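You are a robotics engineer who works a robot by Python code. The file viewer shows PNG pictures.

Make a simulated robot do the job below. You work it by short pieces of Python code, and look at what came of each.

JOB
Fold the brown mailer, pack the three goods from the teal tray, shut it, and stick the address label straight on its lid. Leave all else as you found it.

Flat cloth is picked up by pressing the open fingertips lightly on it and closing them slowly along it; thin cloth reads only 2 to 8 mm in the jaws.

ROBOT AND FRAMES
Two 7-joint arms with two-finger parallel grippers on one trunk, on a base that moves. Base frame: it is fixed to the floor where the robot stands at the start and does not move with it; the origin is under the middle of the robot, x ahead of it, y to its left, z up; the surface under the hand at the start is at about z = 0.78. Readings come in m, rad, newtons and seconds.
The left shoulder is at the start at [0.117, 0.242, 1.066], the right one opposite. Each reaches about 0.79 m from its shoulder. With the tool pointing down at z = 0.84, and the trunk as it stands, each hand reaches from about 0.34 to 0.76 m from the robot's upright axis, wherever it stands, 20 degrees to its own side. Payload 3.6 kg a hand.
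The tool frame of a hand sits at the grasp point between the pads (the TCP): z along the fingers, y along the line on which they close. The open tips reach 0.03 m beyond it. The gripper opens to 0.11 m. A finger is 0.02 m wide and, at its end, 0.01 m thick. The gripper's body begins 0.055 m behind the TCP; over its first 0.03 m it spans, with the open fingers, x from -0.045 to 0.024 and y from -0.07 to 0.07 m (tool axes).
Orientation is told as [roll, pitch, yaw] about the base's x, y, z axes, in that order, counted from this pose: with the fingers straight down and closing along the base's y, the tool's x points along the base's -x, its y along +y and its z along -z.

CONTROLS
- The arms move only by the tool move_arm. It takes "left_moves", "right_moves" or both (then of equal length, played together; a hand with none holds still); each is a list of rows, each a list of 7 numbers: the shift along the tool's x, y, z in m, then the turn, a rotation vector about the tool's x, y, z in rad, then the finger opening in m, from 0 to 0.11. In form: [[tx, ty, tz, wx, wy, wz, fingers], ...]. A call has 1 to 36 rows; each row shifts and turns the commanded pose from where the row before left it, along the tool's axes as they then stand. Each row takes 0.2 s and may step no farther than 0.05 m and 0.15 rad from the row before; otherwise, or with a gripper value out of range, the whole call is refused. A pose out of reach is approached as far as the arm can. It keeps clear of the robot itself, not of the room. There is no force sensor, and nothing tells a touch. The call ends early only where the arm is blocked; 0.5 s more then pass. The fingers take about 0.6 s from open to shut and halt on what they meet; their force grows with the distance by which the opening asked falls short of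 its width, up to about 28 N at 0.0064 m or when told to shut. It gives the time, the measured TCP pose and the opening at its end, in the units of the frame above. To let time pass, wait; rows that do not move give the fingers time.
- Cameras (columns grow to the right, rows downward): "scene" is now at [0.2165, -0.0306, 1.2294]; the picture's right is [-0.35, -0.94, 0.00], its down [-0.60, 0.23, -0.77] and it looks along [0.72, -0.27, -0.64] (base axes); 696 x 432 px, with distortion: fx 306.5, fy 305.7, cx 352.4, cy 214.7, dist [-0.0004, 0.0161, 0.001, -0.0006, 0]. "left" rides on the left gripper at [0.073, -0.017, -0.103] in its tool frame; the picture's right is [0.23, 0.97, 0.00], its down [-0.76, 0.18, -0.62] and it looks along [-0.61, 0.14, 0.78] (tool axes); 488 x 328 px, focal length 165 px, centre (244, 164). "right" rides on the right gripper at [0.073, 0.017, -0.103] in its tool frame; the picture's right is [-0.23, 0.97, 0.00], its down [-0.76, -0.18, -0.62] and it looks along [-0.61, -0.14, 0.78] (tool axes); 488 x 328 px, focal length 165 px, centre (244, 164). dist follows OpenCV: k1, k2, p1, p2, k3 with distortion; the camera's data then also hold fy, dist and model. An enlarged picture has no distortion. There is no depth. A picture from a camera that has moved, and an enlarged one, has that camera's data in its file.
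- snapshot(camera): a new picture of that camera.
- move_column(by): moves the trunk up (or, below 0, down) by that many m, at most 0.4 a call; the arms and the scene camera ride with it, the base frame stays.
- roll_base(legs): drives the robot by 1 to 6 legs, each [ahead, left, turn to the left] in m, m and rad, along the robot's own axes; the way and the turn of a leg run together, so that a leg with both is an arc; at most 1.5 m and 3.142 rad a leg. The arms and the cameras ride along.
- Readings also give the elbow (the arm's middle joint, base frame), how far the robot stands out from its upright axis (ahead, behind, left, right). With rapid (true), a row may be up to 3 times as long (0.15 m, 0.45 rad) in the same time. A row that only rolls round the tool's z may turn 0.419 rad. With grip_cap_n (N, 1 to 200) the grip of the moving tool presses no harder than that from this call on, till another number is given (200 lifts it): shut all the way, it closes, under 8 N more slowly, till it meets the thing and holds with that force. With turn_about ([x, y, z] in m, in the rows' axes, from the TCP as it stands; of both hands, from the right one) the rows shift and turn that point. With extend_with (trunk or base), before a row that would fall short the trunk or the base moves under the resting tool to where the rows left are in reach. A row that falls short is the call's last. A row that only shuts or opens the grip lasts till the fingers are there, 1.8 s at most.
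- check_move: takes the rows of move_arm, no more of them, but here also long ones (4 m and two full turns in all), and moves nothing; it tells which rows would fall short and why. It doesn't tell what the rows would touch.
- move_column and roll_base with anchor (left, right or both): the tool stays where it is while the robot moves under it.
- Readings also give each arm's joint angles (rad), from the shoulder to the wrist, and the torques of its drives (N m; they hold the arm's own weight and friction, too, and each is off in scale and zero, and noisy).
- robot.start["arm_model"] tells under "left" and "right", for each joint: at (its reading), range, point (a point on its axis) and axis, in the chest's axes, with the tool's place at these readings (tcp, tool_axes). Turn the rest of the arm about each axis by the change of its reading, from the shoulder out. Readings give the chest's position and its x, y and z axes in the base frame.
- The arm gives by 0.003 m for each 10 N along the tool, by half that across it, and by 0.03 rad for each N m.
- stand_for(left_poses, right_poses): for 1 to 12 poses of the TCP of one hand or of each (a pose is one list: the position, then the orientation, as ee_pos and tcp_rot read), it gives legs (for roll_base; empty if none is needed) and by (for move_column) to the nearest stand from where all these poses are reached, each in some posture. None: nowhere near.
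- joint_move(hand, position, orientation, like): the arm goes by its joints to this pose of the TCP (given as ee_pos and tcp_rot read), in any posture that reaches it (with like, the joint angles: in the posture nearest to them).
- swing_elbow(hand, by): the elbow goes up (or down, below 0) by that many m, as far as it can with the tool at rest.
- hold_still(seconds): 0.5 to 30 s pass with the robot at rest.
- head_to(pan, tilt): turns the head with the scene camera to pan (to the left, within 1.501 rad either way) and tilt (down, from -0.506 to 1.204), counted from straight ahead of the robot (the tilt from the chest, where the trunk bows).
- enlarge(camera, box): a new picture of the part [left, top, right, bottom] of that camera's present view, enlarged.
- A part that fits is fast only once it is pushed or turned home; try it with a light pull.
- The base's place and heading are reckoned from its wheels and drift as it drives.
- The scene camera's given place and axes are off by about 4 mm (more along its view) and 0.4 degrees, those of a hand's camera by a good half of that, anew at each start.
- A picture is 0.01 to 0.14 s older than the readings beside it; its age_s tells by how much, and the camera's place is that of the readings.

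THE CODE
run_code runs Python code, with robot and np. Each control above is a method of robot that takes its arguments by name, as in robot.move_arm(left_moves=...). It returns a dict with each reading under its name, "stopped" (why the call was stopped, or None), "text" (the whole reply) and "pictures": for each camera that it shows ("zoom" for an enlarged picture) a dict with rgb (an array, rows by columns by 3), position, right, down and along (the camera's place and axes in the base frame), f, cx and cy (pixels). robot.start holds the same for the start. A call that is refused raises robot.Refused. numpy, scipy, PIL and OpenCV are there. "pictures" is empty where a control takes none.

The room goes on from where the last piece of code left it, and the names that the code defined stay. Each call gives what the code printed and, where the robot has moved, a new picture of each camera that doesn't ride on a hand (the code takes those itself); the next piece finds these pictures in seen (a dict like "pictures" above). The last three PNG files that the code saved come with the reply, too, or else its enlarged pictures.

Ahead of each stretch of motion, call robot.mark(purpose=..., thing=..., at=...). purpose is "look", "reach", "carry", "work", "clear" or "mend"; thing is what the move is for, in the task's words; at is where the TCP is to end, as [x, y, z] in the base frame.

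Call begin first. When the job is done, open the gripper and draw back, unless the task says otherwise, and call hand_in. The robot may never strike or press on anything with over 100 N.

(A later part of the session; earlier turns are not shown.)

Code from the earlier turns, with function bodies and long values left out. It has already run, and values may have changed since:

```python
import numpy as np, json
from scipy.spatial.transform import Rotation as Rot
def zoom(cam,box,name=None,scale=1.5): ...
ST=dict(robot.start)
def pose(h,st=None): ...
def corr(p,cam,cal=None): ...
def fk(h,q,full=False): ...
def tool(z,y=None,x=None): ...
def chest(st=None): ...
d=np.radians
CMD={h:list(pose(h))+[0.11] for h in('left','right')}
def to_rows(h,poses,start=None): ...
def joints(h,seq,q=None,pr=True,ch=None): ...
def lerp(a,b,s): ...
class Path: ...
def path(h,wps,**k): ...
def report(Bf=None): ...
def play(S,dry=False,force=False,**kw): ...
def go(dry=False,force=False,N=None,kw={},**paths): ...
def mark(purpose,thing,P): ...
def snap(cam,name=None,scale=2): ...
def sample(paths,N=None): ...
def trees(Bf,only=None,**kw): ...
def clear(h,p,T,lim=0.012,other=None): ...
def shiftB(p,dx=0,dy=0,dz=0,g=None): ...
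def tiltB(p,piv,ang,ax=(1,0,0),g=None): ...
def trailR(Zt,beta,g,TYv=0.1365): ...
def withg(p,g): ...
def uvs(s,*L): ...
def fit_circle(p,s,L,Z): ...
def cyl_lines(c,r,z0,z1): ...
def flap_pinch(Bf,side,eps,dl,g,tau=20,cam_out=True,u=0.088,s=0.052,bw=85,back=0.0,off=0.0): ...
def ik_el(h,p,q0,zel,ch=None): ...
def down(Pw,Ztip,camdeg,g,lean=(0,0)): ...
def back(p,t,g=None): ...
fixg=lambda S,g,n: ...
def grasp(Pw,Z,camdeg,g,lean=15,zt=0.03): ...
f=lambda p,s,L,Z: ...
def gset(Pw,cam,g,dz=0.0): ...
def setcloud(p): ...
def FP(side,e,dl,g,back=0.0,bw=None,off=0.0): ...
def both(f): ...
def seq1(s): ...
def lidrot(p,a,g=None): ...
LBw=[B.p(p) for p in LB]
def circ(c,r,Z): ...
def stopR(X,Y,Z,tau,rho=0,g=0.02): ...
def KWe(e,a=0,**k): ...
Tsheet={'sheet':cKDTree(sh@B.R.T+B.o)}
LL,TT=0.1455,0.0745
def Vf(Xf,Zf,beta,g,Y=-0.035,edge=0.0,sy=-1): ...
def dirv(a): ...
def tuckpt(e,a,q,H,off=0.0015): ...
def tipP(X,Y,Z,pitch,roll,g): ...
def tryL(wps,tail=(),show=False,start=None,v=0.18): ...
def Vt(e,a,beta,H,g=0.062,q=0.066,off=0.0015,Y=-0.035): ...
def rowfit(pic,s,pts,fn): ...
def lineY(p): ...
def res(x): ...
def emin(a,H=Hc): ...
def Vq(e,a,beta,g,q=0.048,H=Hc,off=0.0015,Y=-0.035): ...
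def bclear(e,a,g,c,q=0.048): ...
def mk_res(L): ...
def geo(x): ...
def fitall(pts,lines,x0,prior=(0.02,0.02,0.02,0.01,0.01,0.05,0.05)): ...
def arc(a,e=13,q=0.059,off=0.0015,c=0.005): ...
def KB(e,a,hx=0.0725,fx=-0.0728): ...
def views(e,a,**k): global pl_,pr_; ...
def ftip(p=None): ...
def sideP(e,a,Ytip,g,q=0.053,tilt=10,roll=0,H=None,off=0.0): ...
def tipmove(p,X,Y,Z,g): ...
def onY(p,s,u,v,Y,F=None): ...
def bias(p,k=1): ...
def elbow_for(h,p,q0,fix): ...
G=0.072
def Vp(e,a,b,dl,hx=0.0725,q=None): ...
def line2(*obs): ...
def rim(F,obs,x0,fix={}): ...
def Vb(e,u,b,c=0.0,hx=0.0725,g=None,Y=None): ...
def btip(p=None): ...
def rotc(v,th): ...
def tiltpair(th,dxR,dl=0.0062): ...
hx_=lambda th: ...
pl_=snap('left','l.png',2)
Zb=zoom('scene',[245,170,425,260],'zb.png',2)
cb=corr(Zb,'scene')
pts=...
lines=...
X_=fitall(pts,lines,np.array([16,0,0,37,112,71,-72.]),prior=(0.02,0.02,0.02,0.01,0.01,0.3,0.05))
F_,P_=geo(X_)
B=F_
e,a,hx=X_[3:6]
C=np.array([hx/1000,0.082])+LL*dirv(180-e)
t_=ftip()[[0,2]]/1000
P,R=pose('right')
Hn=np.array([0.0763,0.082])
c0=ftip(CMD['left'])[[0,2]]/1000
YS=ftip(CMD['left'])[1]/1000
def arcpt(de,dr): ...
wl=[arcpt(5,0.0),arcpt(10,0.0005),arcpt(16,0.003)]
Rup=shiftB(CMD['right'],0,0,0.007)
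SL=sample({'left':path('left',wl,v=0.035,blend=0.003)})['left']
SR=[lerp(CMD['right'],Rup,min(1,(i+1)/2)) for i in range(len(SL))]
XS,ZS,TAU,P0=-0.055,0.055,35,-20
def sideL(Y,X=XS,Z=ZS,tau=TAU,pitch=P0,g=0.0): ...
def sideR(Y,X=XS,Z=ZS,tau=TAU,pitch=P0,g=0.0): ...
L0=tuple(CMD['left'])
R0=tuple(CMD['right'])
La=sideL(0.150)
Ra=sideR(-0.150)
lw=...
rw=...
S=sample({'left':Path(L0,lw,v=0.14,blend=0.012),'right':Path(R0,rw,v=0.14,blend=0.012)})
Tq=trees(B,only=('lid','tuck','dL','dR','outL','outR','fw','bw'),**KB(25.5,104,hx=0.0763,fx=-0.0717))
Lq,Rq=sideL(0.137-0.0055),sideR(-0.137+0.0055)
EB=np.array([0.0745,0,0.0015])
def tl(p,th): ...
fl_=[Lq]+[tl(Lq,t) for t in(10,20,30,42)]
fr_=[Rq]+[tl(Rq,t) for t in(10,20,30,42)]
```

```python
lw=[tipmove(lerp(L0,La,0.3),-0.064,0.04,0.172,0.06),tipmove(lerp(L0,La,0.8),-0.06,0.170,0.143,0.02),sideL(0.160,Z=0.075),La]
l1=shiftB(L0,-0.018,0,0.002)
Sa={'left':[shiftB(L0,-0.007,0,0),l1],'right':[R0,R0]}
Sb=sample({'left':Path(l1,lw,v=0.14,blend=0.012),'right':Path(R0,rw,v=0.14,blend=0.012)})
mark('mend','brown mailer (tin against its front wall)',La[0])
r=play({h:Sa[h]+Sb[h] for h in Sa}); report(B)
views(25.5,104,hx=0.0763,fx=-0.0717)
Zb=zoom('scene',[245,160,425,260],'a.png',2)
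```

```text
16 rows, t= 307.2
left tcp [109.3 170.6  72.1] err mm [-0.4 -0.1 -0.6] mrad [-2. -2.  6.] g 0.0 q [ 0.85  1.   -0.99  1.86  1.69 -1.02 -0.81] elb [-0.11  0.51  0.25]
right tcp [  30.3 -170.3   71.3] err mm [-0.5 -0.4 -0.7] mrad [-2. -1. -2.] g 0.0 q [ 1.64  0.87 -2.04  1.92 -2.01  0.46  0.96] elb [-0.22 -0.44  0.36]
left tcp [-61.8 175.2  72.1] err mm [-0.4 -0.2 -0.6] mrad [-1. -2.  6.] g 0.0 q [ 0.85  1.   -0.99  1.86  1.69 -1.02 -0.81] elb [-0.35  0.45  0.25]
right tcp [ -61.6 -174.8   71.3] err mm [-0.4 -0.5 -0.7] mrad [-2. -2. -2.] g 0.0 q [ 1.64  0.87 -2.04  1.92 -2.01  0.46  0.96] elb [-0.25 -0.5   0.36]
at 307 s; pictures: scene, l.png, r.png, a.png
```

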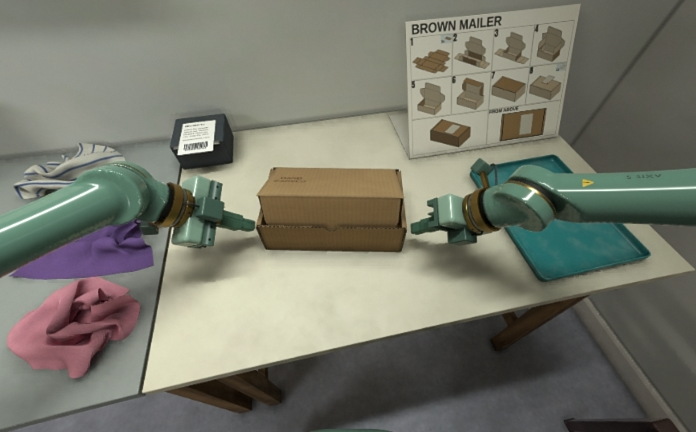

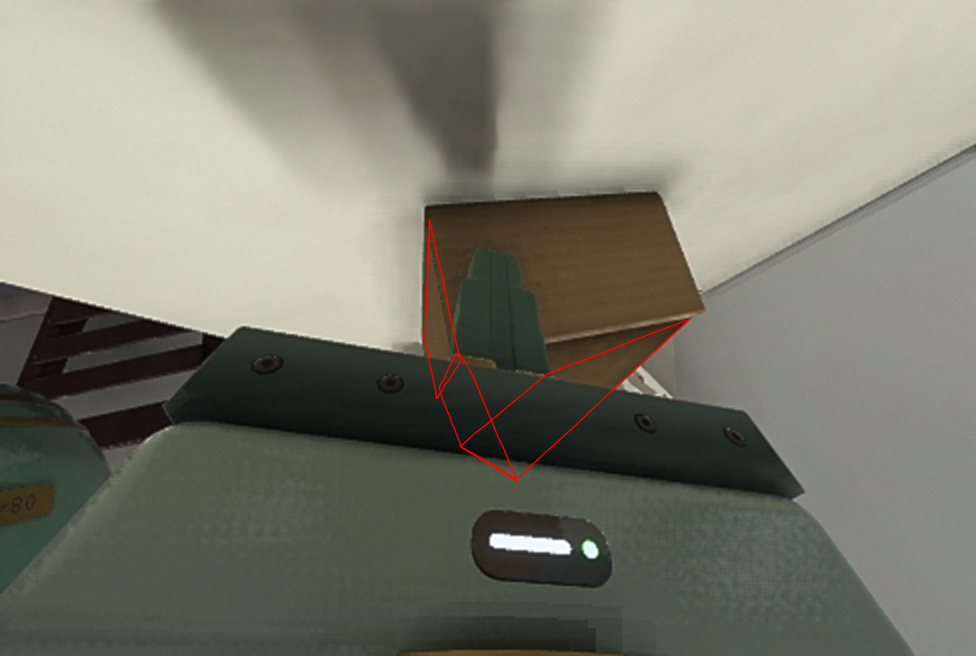

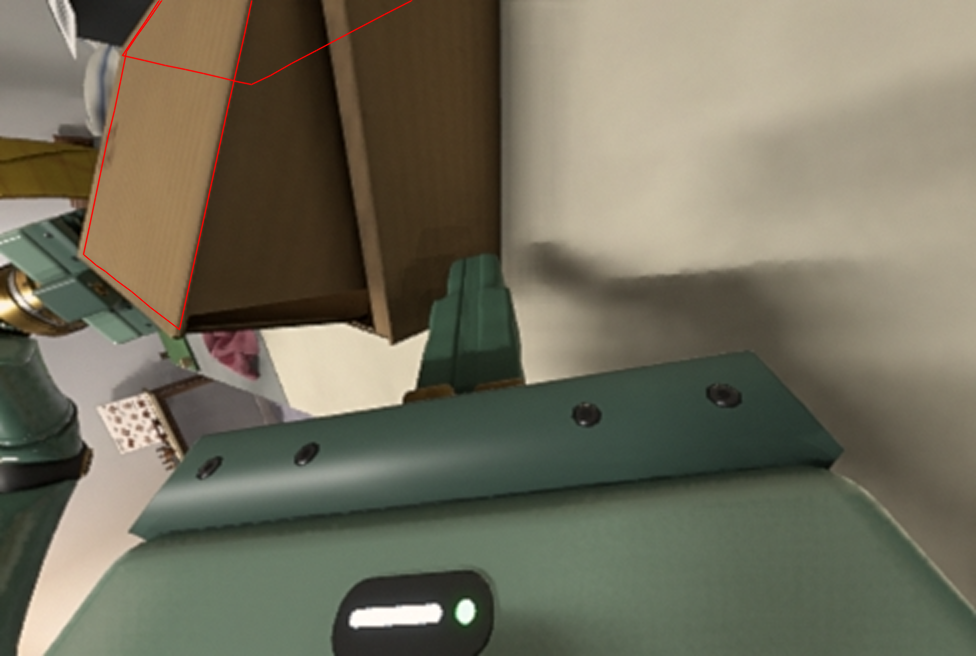

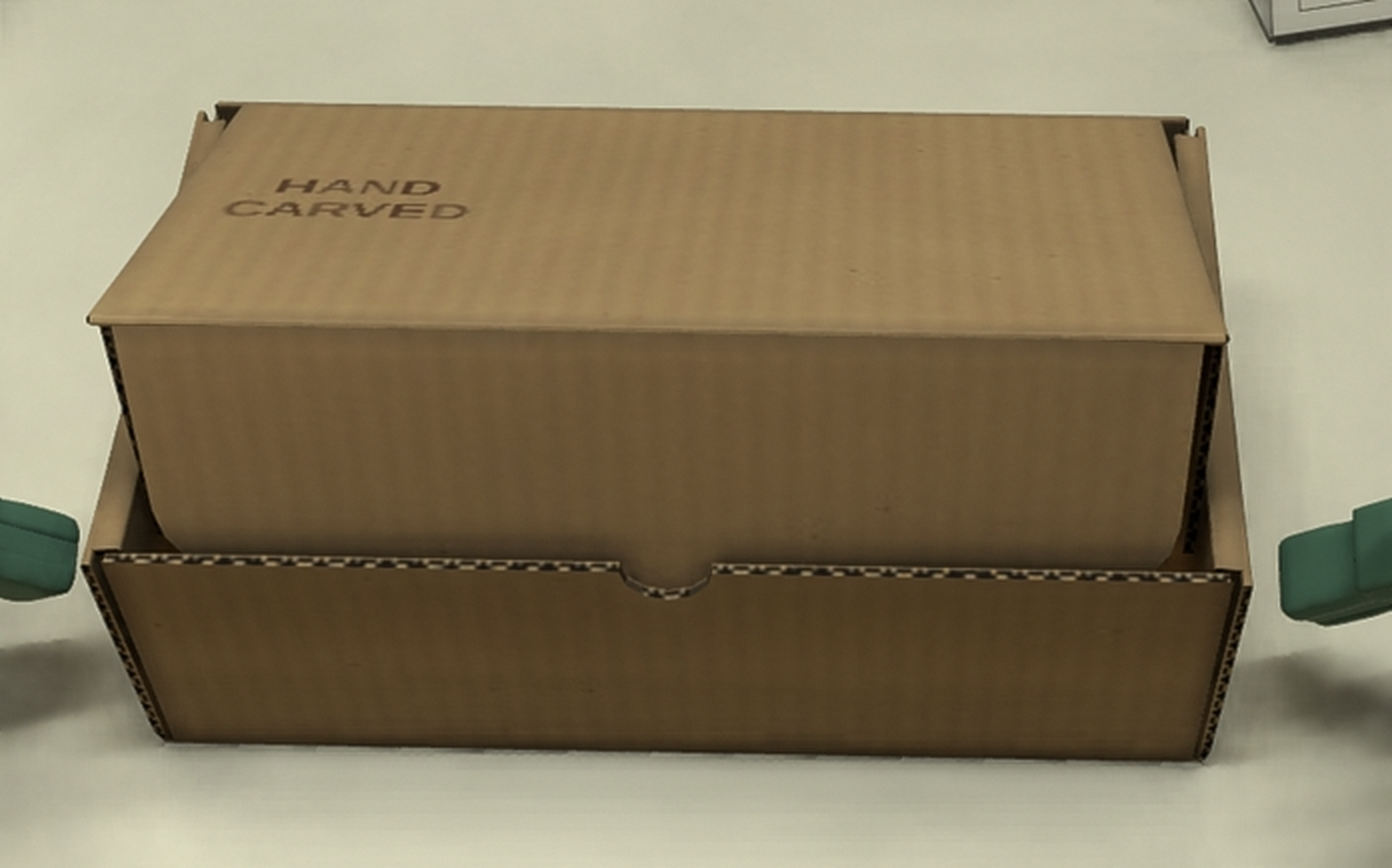

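```python
Zs_=zoom('scene',[470,60,580,150],'sheet.png',2)
tq0={h:np.array(ST[h+'_joint torques']) for h in('left','right')}
mark('mend','brown mailer (tin against its front wall)',Lq[0])
r=go(left=path('left',[Lq],v=0.035),right=path('right',[Rq],v=0.035)); report(B)
def force(h,t0):
    pc,Rc=chest(); p,T_,pts,axs=fk(h,np.array(ST[h+'_joint angles']),True)
    J=np.cross(axs,p+T_[:,2]*0.03-pts); F=np.linalg.lstsq(J,np.array(ST[h+'_joint torques'])-t0,rcond=None)[0]; return np.round(B.R.T@Rc@F,1)
print('force by hand on box',force('left',tq0['left']),force('right',tq0['right']))
Zb=zoom('scene',[245,160,425,260],'a.png',2)
```

```text
4 rows, t= 308.5
left tcp [107.2 158.5  73. ] err mm [1.6 5.8 0.3] mrad [ 18. -10.   8.] g 0.0 q [ 0.86  0.97 -1.01  1.88  1.63 -1.04 -0.74] elb [-0.1   0.5   0.25]
right tcp [  33.8 -155.9   70.1] err mm [-1.2 -4.  -1.9] mrad [-6.  4. -8.] g 0.0 q [ 1.62  0.84 -2.01  1.92 -2.09  0.5   1.04] elb [-0.22 -0.44  0.35]
left tcp [-61.2 162.9  73. ] err mm [0.3 6.  0.3] mrad [20. -5.  8.] g 0.0 q [ 0.86  0.97 -1.01  1.88  1.63 -1.04 -0.74] elb [-0.34  0.45  0.25]
right tcp [ -61.5 -159.9   70.1] err mm [-0.3 -4.2 -1.9] mrad [-6.  3. -8.] g 0.0 q [ 1.62  0.84 -2.01  1.92 -2.09  0.5   1.04] elb [-0.24 -0.49  0.35]
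force by hand on box [  2.3 -14.9  -1. ] [-1.2 10.3  1.9]
at 308 s; pictures: scene, sheet.png, a.png
```

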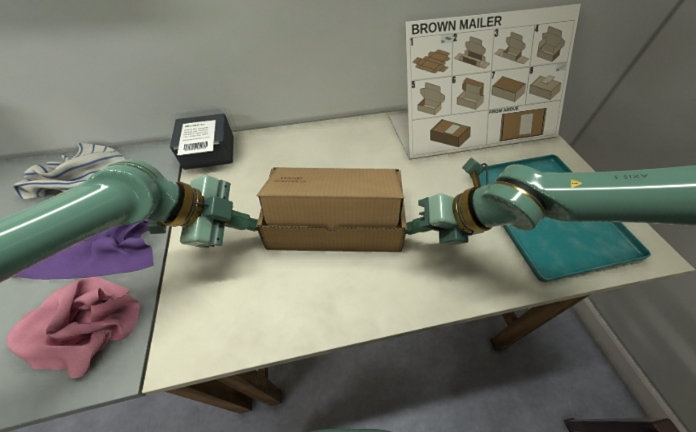

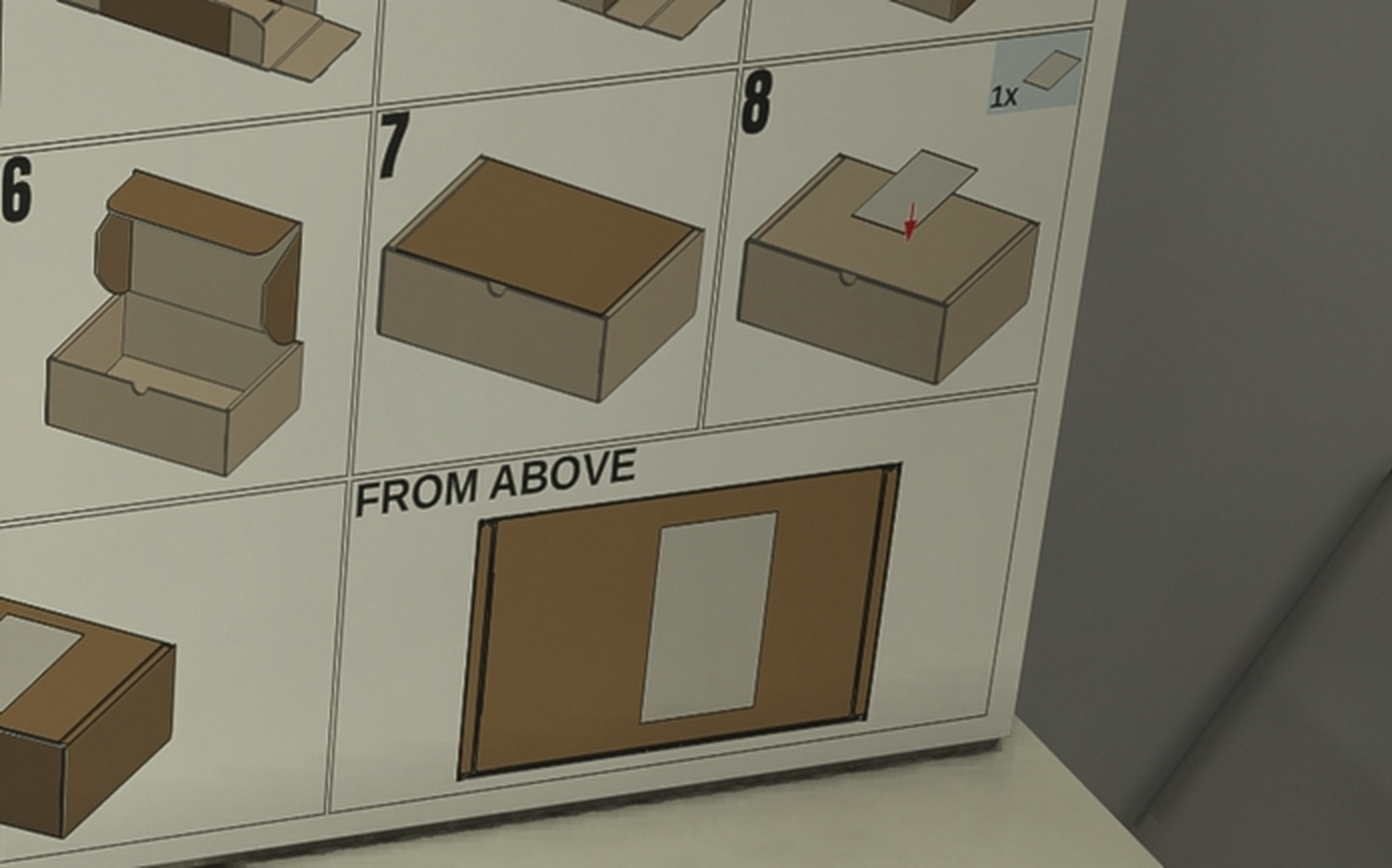

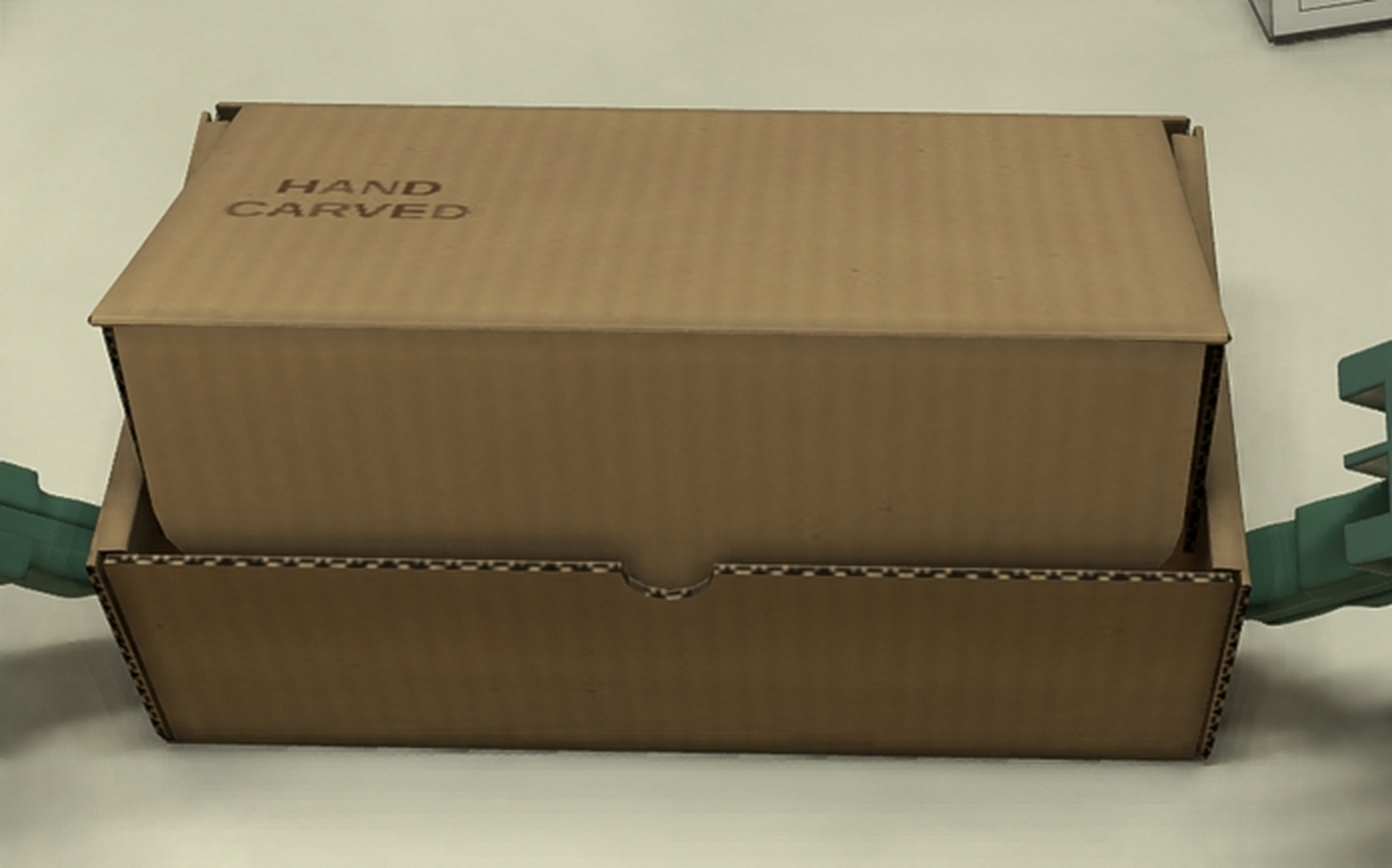

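```python
Lq,Rq=sideL(0.137-0.008),sideR(-0.137+0.008)
TH=40; n=12; tt=np.arange(1,n+1)/n; ss=0.3*tt+0.7*(3*tt**2-2*tt**3)
UL=[Lq]+[tl(Lq,TH*s_) for s_ in ss]; UR=[Rq]+[tl(Rq,TH*s_) for s_ in ss]
mark('mend','brown mailer (tin against its front wall)',UL[-1][0])
r=play({'left':UL,'right':UR}); report(B)
Zb=zoom('scene',[235,110,435,260],'a.png',2); pl_=snap('left','l.png',2); pr_=snap('right','r.png',2)
```

```text
13 rows, t= 311.5
left tcp [181.2 140.5 146.3] err mm [0.6 7.8 1.4] mrad [ 26. -17.   0.] g 0.0 q [ 1.4   0.56 -1.21  1.01  2.55 -1.97 -0.42] elb [0.   0.38 0.31]
right tcp [ 110.5 -173.9  140.3] err mm [-0.2 -7.  -3.9] mrad [-16.   9.   4.] g 0.0 q [ 1.71  0.48 -1.91  1.07 -1.14  1.49  0.04] elb [-0.13 -0.36  0.38]
left tcp [ 14.9 162.1 146.3] err mm [-1.2  7.7  1.4] mrad [ 29. -11.   0.] g 0.0 q [ 1.4   0.56 -1.21  1.01  2.55 -1.97 -0.42] elb [-0.21  0.35  0.31]
right tcp [  17.3 -160.1  140.3] err mm [ 1.4 -6.8 -3.9] mrad [-18.   5.   4.] g 0.0 q [ 1.71  0.48 -1.91  1.07 -1.14  1.49  0.04] elb [-0.18 -0.39  0.38]
at 311 s; pictures: scene, a.png, l.png, r.png
```

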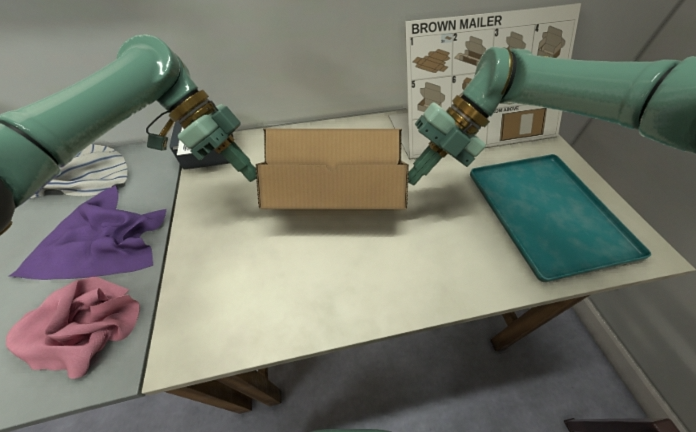

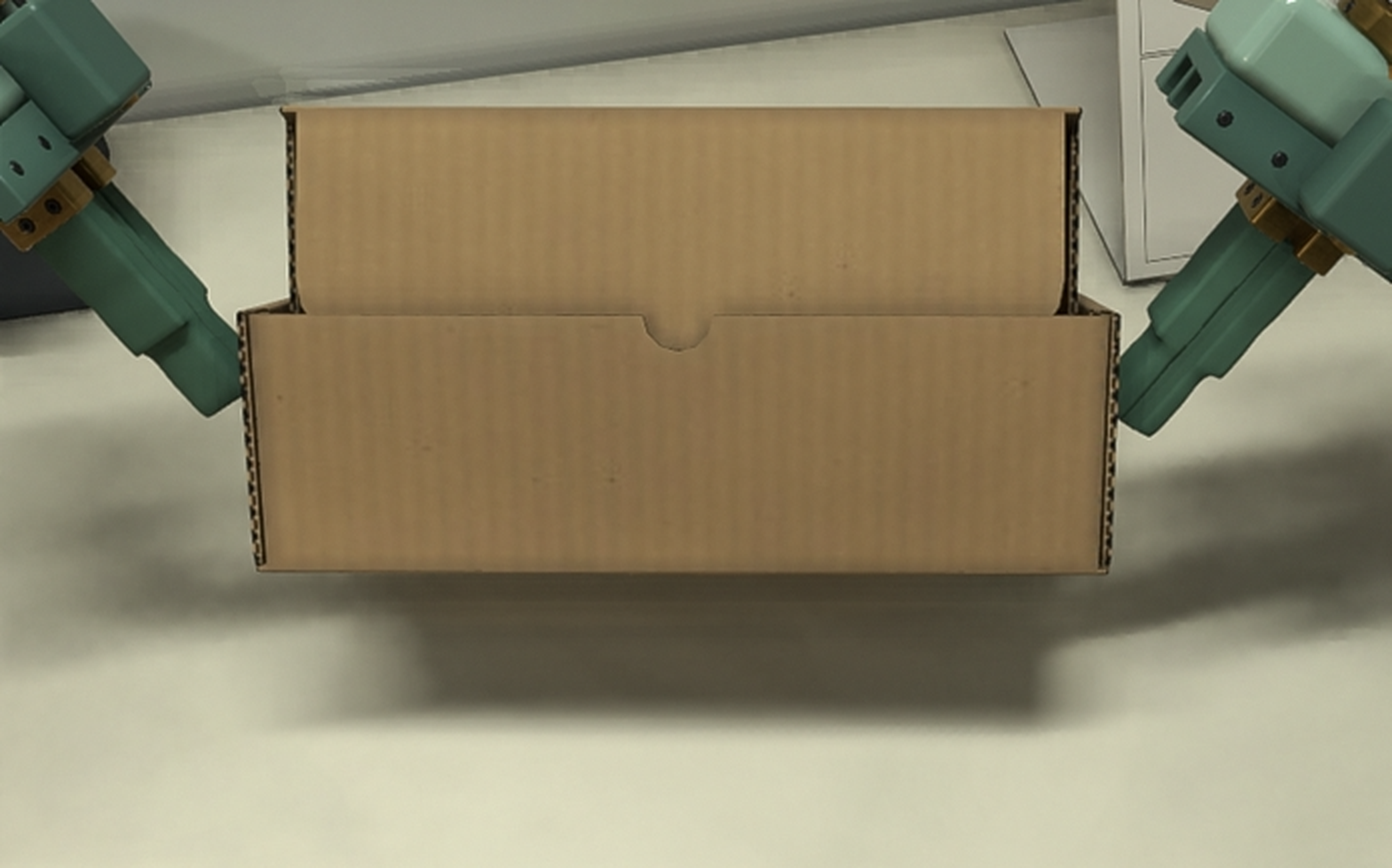

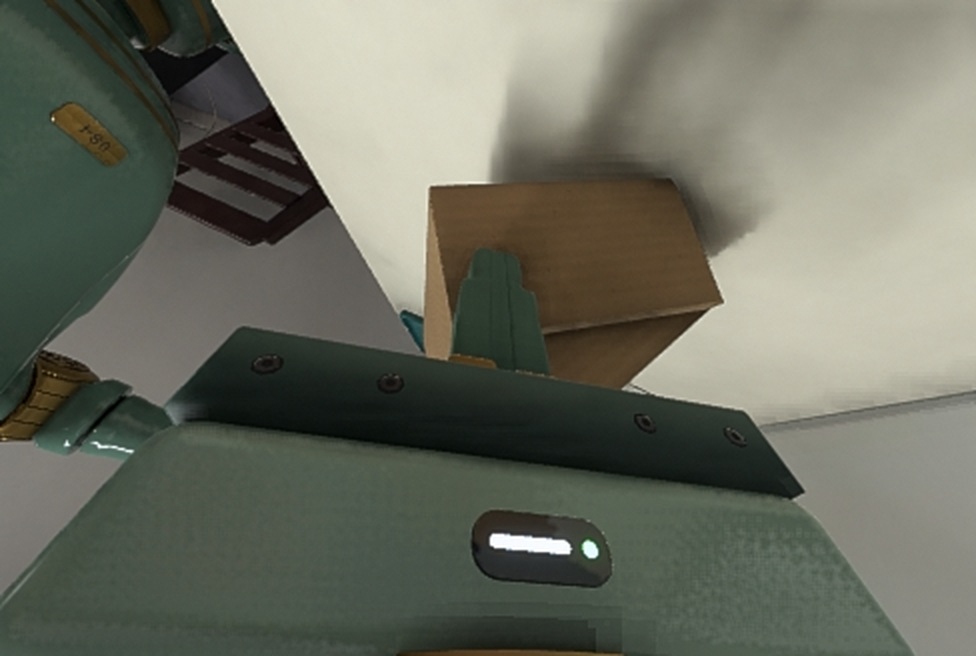

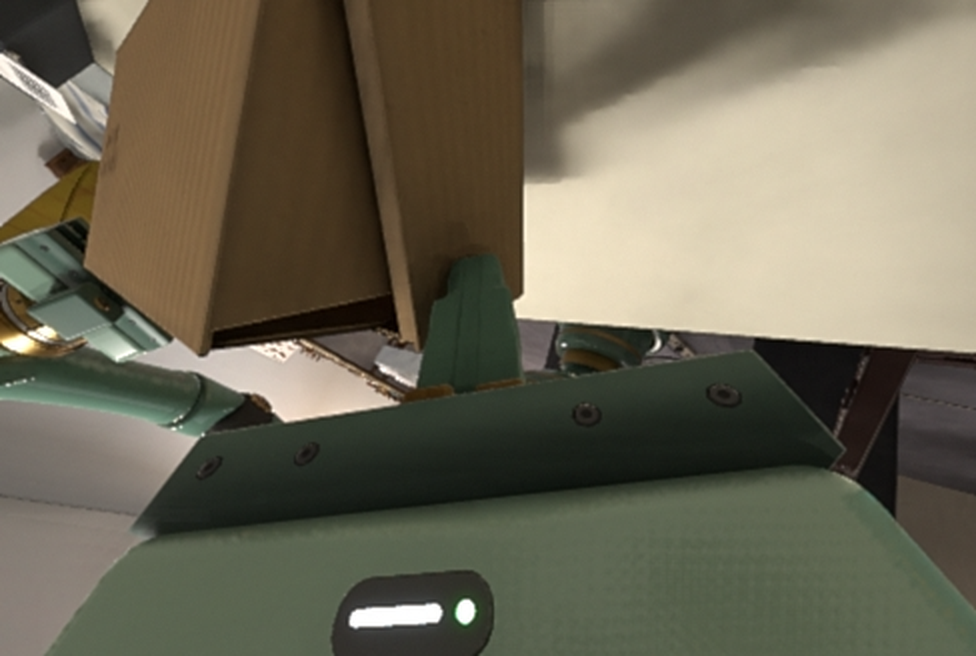

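```python
n=15; tt=np.arange(1,n+1)/n; ss=0.12*tt+0.88*(3*tt**2-2*tt**3)
ths=[43,46,47.5,47.5]+list(47.5*(1-ss))
SL=[tl(Lq,t) for t in ths]; SR=[tl(Rq,t) for t in ths]
mark('mend','brown mailer (tin against its front wall)',SL[-1][0])
r=play({'left':SL,'right':SR}); report(B)
Zb=zoom('scene',[245,160,425,260],'a.png',2); pr_=snap('right','r.png',2)
```

```text
19 rows, t= 315.6
left tcp [107.4 157.7  75.1] err mm [2.4 7.5 2.4] mrad [ 19. -11.   7.] g 0.0 q [ 0.71  0.9  -0.79  1.88  1.61 -1.19 -0.72] elb [-0.11  0.49  0.22]
right tcp [  37.2 -155.8   74.2] err mm [ 1.6 -6.4  2.2] mrad [ -9.   0. -12.] g 0.0 q [ 1.71  0.81 -2.12  1.93 -2.08  0.44  1.13] elb [-0.21 -0.44  0.37]
left tcp [-60.8 162.2  75.1] err mm [0.7 7.8 2.4] mrad [21. -7.  7.] g 0.0 q [ 0.71  0.9  -0.79  1.88  1.61 -1.19 -0.72] elb [-0.35  0.44  0.22]
right tcp [ -58.2 -159.1   74.2] err mm [ 3.  -5.8  2.2] mrad [ -9.  -2. -12.] g 0.0 q [ 1.71  0.81 -2.12  1.93 -2.08  0.44  1.13] elb [-0.23 -0.49  0.37]
at 316 s; pictures: scene, a.png, r.png
```

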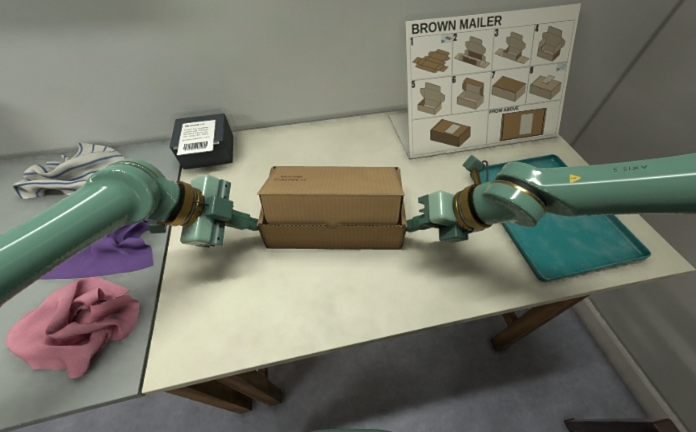

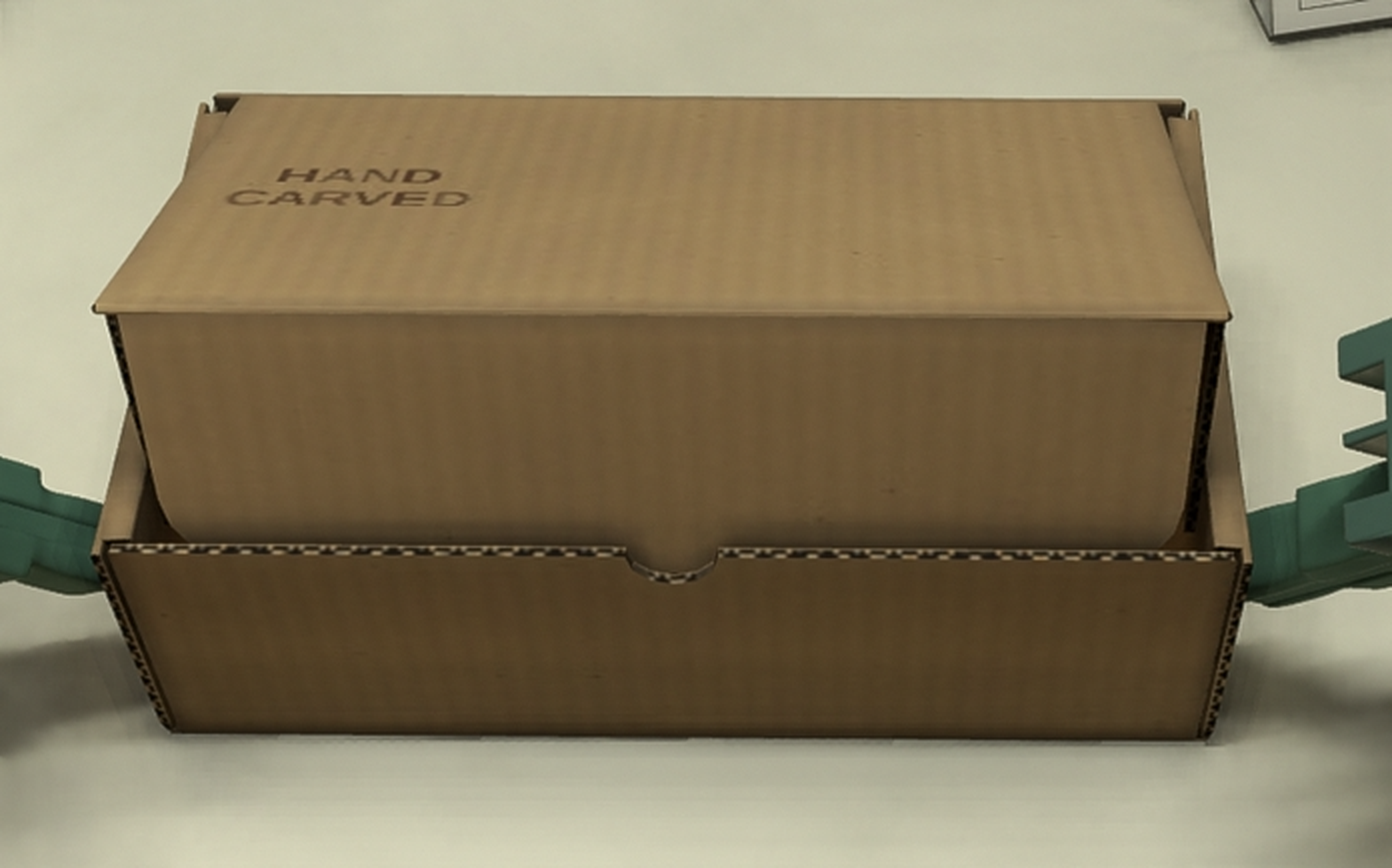

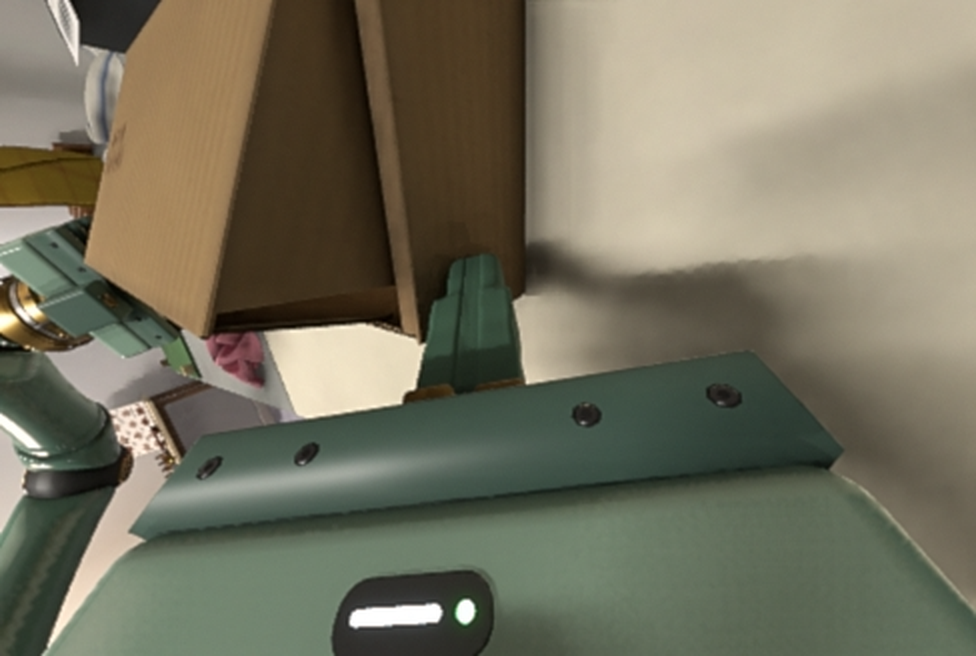

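```python
cb=corr(Zb,'scene')
pts=[(cb,2,'C',0.125,92,305),(cb,2,'C',-0.125,1231,315),(cb,2,'SF',-0.136,1252,564),(cb,2,'SF',0.136,92,557),(cb,2,'BF',-0.137,1213,738),(cb,2,'BF',0.137,168,730),(cb,2,'SB',0.136,201,103),(cb,2,'SB',-0.136,1197,110)]
lines=[(cb,2,'H',[(260,94),(1150,100)]),(cb,2,'FI',[(130,545),(1200,552)]),(cb,2,'FO',[(130,554),(1200,561)]),(cb,2,'BW',[(200,732),(1180,739)])]
X_=fitall(pts,lines,np.array([3,0,0,25,104,76,-72.]),prior=(0.02,0.02,0.02,0.01,1,0.05,0.05))
B,_=geo(X_); HX=X_[5]/1000; E0=X_[3]
LB=[B.inv(p) for p in LBw]; print(np.round(np.array(LB)*1000,1))
ln=(LB[0]+LB[1])/2; lf=(LB[2]+LB[3])/2; LANG=np.degrees(np.arctan2(*(lf-ln)[[1,0]])); print('label near mid',ln,'angle',LANG)
def labP(tip,ang,pitch,g):
    """left tool along the label, jaws above and below it, camera to the left"""
    h=np.array([np.cos(d(ang)),np.sin(d(ang)),0]); z=h*np.cos(d(pitch))+np.array([0,0,-np.sin(d(pitch))])
    R=tool(z,x=[-h[1],h[0],0]); return B.pose(np.array(tip)-z*0.03,R,g)
hd=np.array([np.cos(d(LANG)),np.sin(d(LANG)),0]); ZLB=0.075
LH=labP(np.r_[ln[:2],ZLB+0.004]-hd*0.022,LANG,10,0.03)
def pressR(X,Y,Z,tau=8,pitch=0,g=0.0):
    R=Rot.from_rotvec([0,d(pitch),0]).as_matrix()@Rot.from_rotvec([d(tau),0,0]).as_matrix()@tool([0,0,-1],x=[1,0,0])
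    return B.pose(np.array([X,Y,Z])-R[:,2]*0.03,R,g)
def onlid(e,u=0.133,c=0.0):
    p=np.array([HX,0.082])+u*dirv(180-e)+(0.0015+c)*dirv(90-e); return pressR(p[0]+0.009,-0.02,p[1]+0.0008,tau=5)
L0=tuple(CMD['left']); R0=tuple(CMD['right'])
l1=shiftB(L0,0,0.024,0.003); r1=shiftB(R0,0,-0.022,0.003)
lw=[l1,tipmove(lerp(l1,LH,0.45),0.02,0.235,0.10,0.015),LH]
RH=onlid(E0,c=0.008)
rw=[r1,tipmove(lerp(r1,RH,0.35),-0.048,-0.16,0.15,0.0),tipmove(lerp(r1,RH,0.8),-0.035,-0.06,0.175,0.0),RH]
S=sample({'left':Path(L0,lw,v=0.14,blend=0.012),'right':Path(R0,rw,v=0.14,blend=0.012)})
Tq=trees(B,only=('lid','tuck','dL','dR','outL','outR','fw','bw'),**KB(E0,104,hx=HX,fx=-0.0717))
for pl,pr in zip(S['left'],S['right']): print(clear('left',pl,Tq,0.014),'||',clear('right',pr,Tq,0.014))
LG=labP(np.r_[ln[:2],ZLB]+hd*0.016,LANG,10,0.03); LU=shiftB(LG,0,0,0.06); LP=labP([-0.04,0,0.125],0,10,0); LD=labP([-0.04,0,0.097],0,10,0)
print(len(S['left']),robot.check_move(left_moves=to_rows('left',S['left']+[LG,LU,LP,LD]),right_moves=to_rows('right',S['right']+[onlid(10),onlid(0),pressR(0.0,-0.05,0.13),pressR(0.045,0,0.085,tau=12)]))['text'])
q_=joints('left',S['left'][::3]+[LH,LG,LU,lerp(LU,LP,0.33),lerp(LU,LP,0.66),LP,LD])
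```

```text
{'dx': 2.9, 'dy': -0.2, 'yaw': 0.6, 'e': 25.5, 'a': 104.0, 'hx': 76.9, 'fx': -72.4} [0.1, 0.3, 0.5, -0.2, -0.0, -0.6, 0.5, -0.9, -0.7, 0.9, -0.2, 1.0, -0.1, -1.3, -0.0, -1.4, 0.0, 0.0, 0.2, 0.1, -0.1, -0.2, -1.0, -1.0]
[[119.3 352.1  75.4]
 [135.  278.   75.9]
 [244.5 301.8  77.3]
 [229.  375.   77.4]]
label near mid [0.12715417 0.31503875 0.07568781] angle 12.045226683145746
zmin cam 76 | f+-outL 8, f--fw 10, f--outL 8 || zmin body 63 | f+-fw 14, f+-outR 12, f--fw 6, f--outR 4, f--dR 13
zmin body 84 |  || zmin body 84 | 
zmin body 88 |  || zmin body 115 | 
zmin body 92 |  || zmin body 147 | 
zmin body 95 |  || zmin body 178 | 
zmin body 95 |  || zmin body 198 | 
zmin body 83 |  || zmin body 211 | f+-lid 13, f+-tuck 13
zmin body 69 |  || zmin body 224 | 
zmin body 56 |  || zmin body 236 | 
zmin body 43 |  || zmin body 237 | 
zmin body 30 |  || zmin body 230 | 
zmin body 25 |  || zmin body 227 | f+-lid 11, f+-tuck 13, f--lid 12, f--tuck 13
12 every row is in reach
[ 0.71  0.91 -0.78  1.87  1.65 -1.18 -0.77] 0.0 elbow [-0.117  0.491  0.22 ]
[ 0.65  0.99 -0.7   1.96  1.26 -1.05 -0.62] 0.0 elbow [-0.131  0.511  0.232]
[ 0.54  0.91 -0.61  1.95  0.69 -0.98 -0.42] 0.0 elbow [-0.143  0.5    0.206]
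[ 0.43  0.66 -0.49  1.75 -0.02 -0.82 -0.29] 0.0 elbow [-0.16   0.448  0.149]
[ 0.42  0.52 -0.41  1.59 -0.43 -0.7  -0.18] 0.0 elbow [-0.165  0.41   0.126]
[ 0.54  0.48 -0.44  1.4  -0.47 -0.61 -0.17] 0.0001 elbow [-0.135  0.393  0.134]
[ 0.58  0.56 -0.46  1.57 -0.19 -0.78 -0.29] 0.0003 elbow [-0.124  0.413  0.151]
[ 0.43  0.44 -0.51  1.85 -0.27 -0.99 -0.28] 0.0 elbow [-0.164  0.387  0.117]
[ 0.33  0.28 -0.65  1.99 -0.41 -1.13 -0.28] 0.0 elbow [-0.203  0.342  0.091]
[ 0.25  0.1  -0.86  1.99 -0.62 -1.24 -0.25] 0.0 elbow [-0.242  0.288  0.078]
[ 0.23  0.11 -0.87  1.92 -0.69 -1.18 -0.16] 0.0 elbow [-0.246  0.294  0.077]
at 316 s; pictures: scene
```

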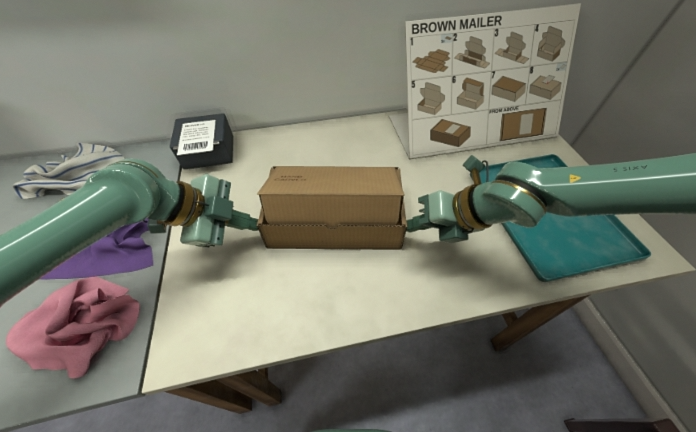

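```python
mark('reach','lid of the brown mailer',RH[0])
r=play(S)
if r and not r['stopped']:
    tqR=np.array(ST['right_joint torques'])
    wp=[onlid(25.5),onlid(19),onlid(12),onlid(6),onlid(3.2)]
    mark('work','lid of the brown mailer',wp[-1][0])
    r=go(right=path('right',wp,v=0.04,blend=0.003)); report(B)
    P,R=pose('right'); print('tip',np.round(B.inv(P+R[:,2]*0.03)*1000,1),'force',force('right',tqR))
    Zb=zoom('scene',[245,160,425,260],'a.png',2); pr_=snap('right','r.png',2); pl_=snap('left','l.png',2)
```

```text
12 rows, t= 319.0
left tcp [272.5 265.6  85.4] err mm [-1.1  0.   1.2] mrad [ 2. -4.  7.] g 0.0298 q [ 0.41  0.51 -0.4   1.6  -0.43 -0.71 -0.18] elb [-0.16  0.41  0.13]
right tcp [ 98.8 -29.1 176.4] err mm [ 0.3  1.3 -2. ] mrad [ 1. -5.  4.] g 0.0 q [ 2.03  0.08 -2.09  1.37 -1.48  1.29  0.76] elb [-0.09 -0.25  0.47]
9 rows, t= 321.1
left tcp [272.3 265.7  85.7] err mm [-1.3  0.2  1.5] mrad [ 1. -4.  7.] g 0.0298 q [ 0.41  0.51 -0.4   1.6  -0.43 -0.71 -0.18] elb [-0.16  0.41  0.13]
right tcp [ 81.2 -25.6 120.3] err mm [-0.9  1.2 -1.3] mrad [-1. -3.  4.] g 0.0 q [ 1.94  0.07 -2.13  1.42 -1.54  1.18  0.88] elb [-0.08 -0.24  0.44]
left tcp [ 75.4 304.2  85.7] err mm [-1.3 -0.1  1.5] mrad [ 2. -3.  7.] g 0.0298 q [ 0.41  0.51 -0.4   1.6  -0.43 -0.71 -0.18] elb [-0.38  0.35  0.13]
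right tcp [-48.  -21.6 120.3] err mm [-1.2  1.  -1.3] mrad [-0. -3.  4.] g 0.0 q [ 1.94  0.07 -2.13  1.42 -1.54  1.18  0.88] elb [-0.16 -0.27  0.44]
tip [-47.9 -19.   90.4] force [ 0.7  2.  -4.1]
at 321 s; pictures: scene, a.png, r.png, l.png
```

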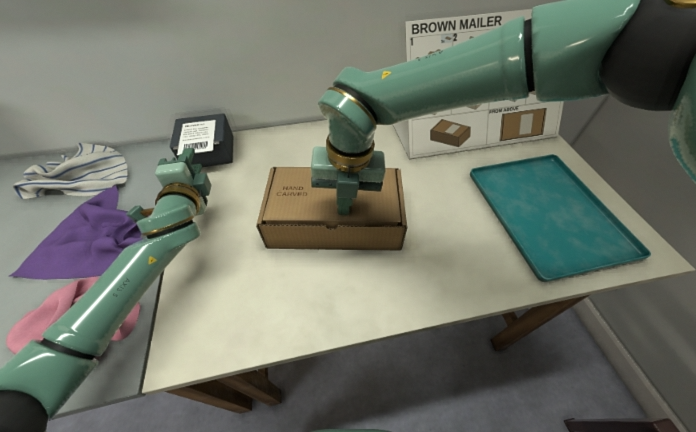

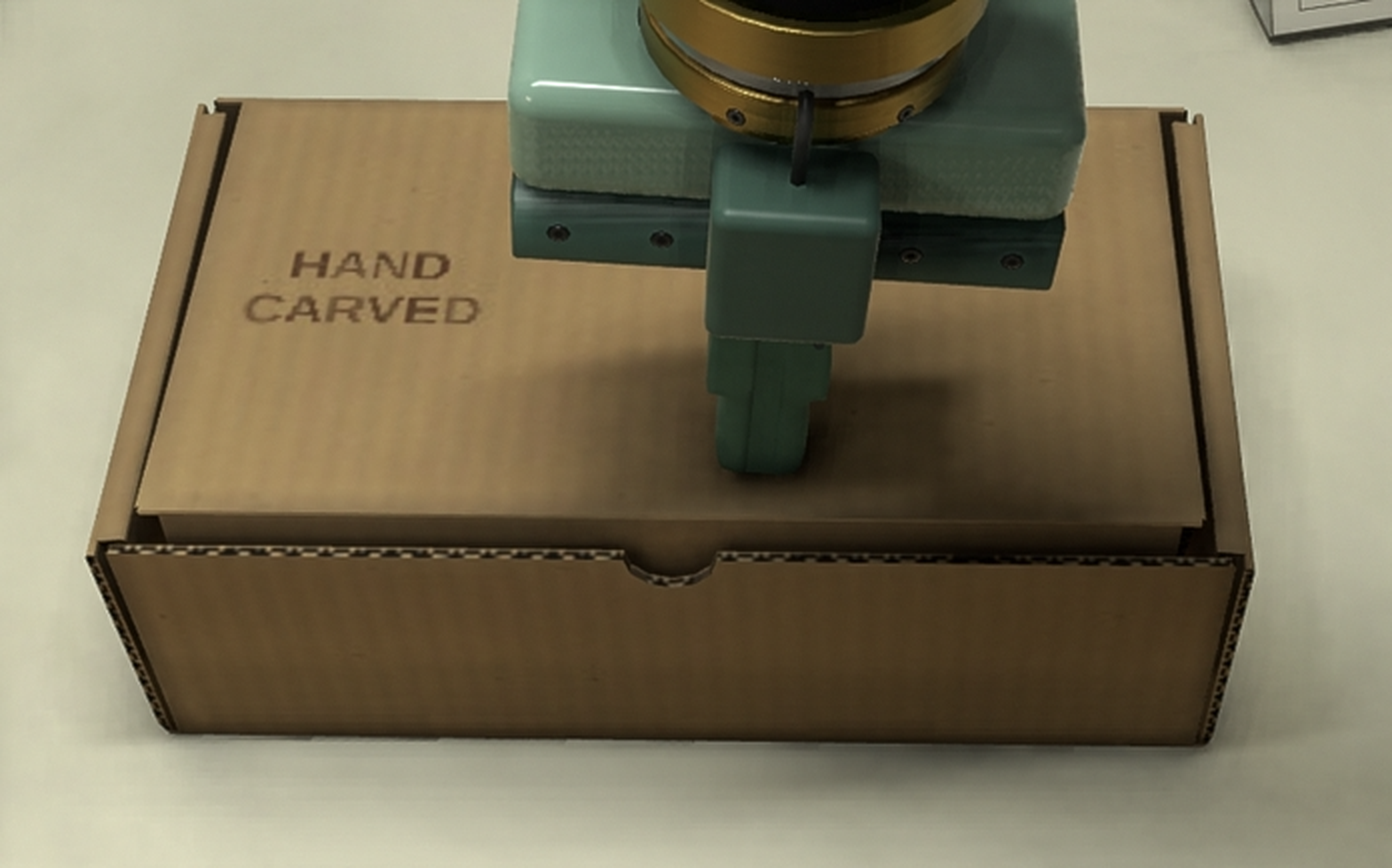

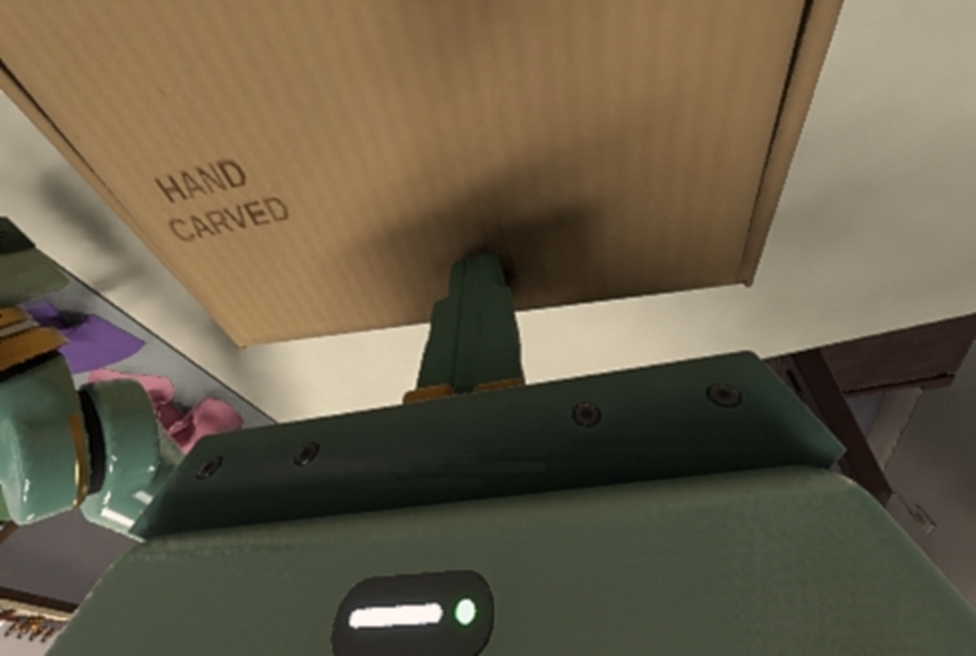

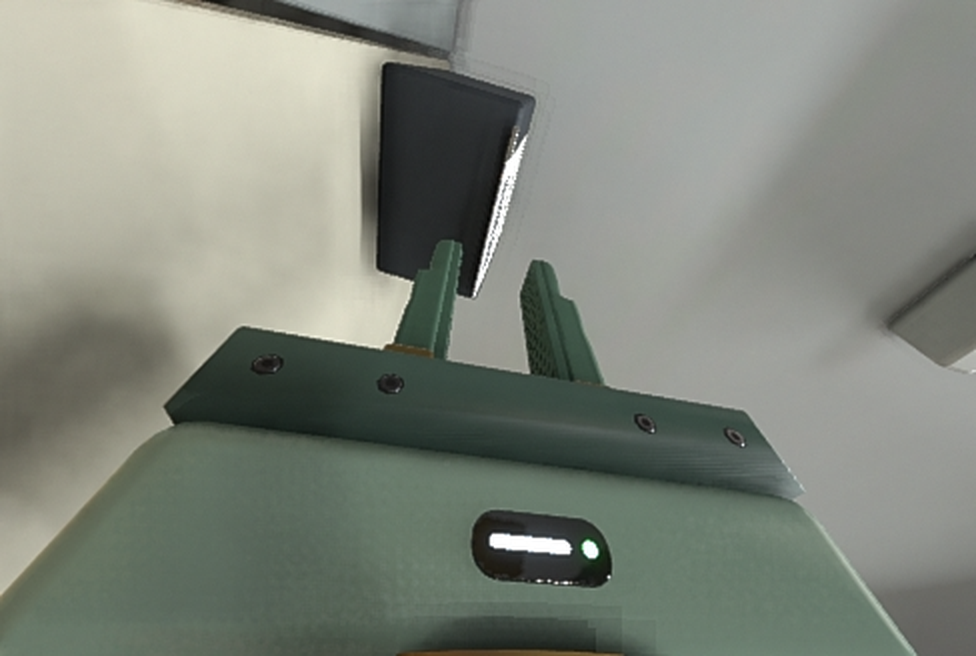

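```python
wp=pressR(-0.0475,-0.02,0.0795,tau=5)
mark('work','lid of the brown mailer',wp[0])
r=go(right=path('right',[wp],v=0.025))
P,R=pose('right'); print('tip',np.round(B.inv(P+R[:,2]*0.03)*1000,1),'force',force('right',tqR))
Zb=zoom('scene',[245,160,425,260],'a.png',2)
```

```text
4 rows, t= 322.1
left tcp [272.  266.2  86.9] err mm [-1.6  0.7  2.7] mrad [ 1. -4.  7.] g 0.0298 q [ 0.41  0.51 -0.4   1.6  -0.43 -0.71 -0.18] elb [-0.16  0.41  0.13]
right tcp [ 81.4 -25.9 108.9] err mm [-0.   0.8 -0.5] mrad [ 0. -7.  4.] g 0.0 q [ 1.91  0.07 -2.13  1.41 -1.56  1.15  0.89] elb [-0.08 -0.24  0.43]
tip [-47.5 -19.2  79. ] force [-0.2  2.3 -7.1]
at 322 s; pictures: scene, a.png
```

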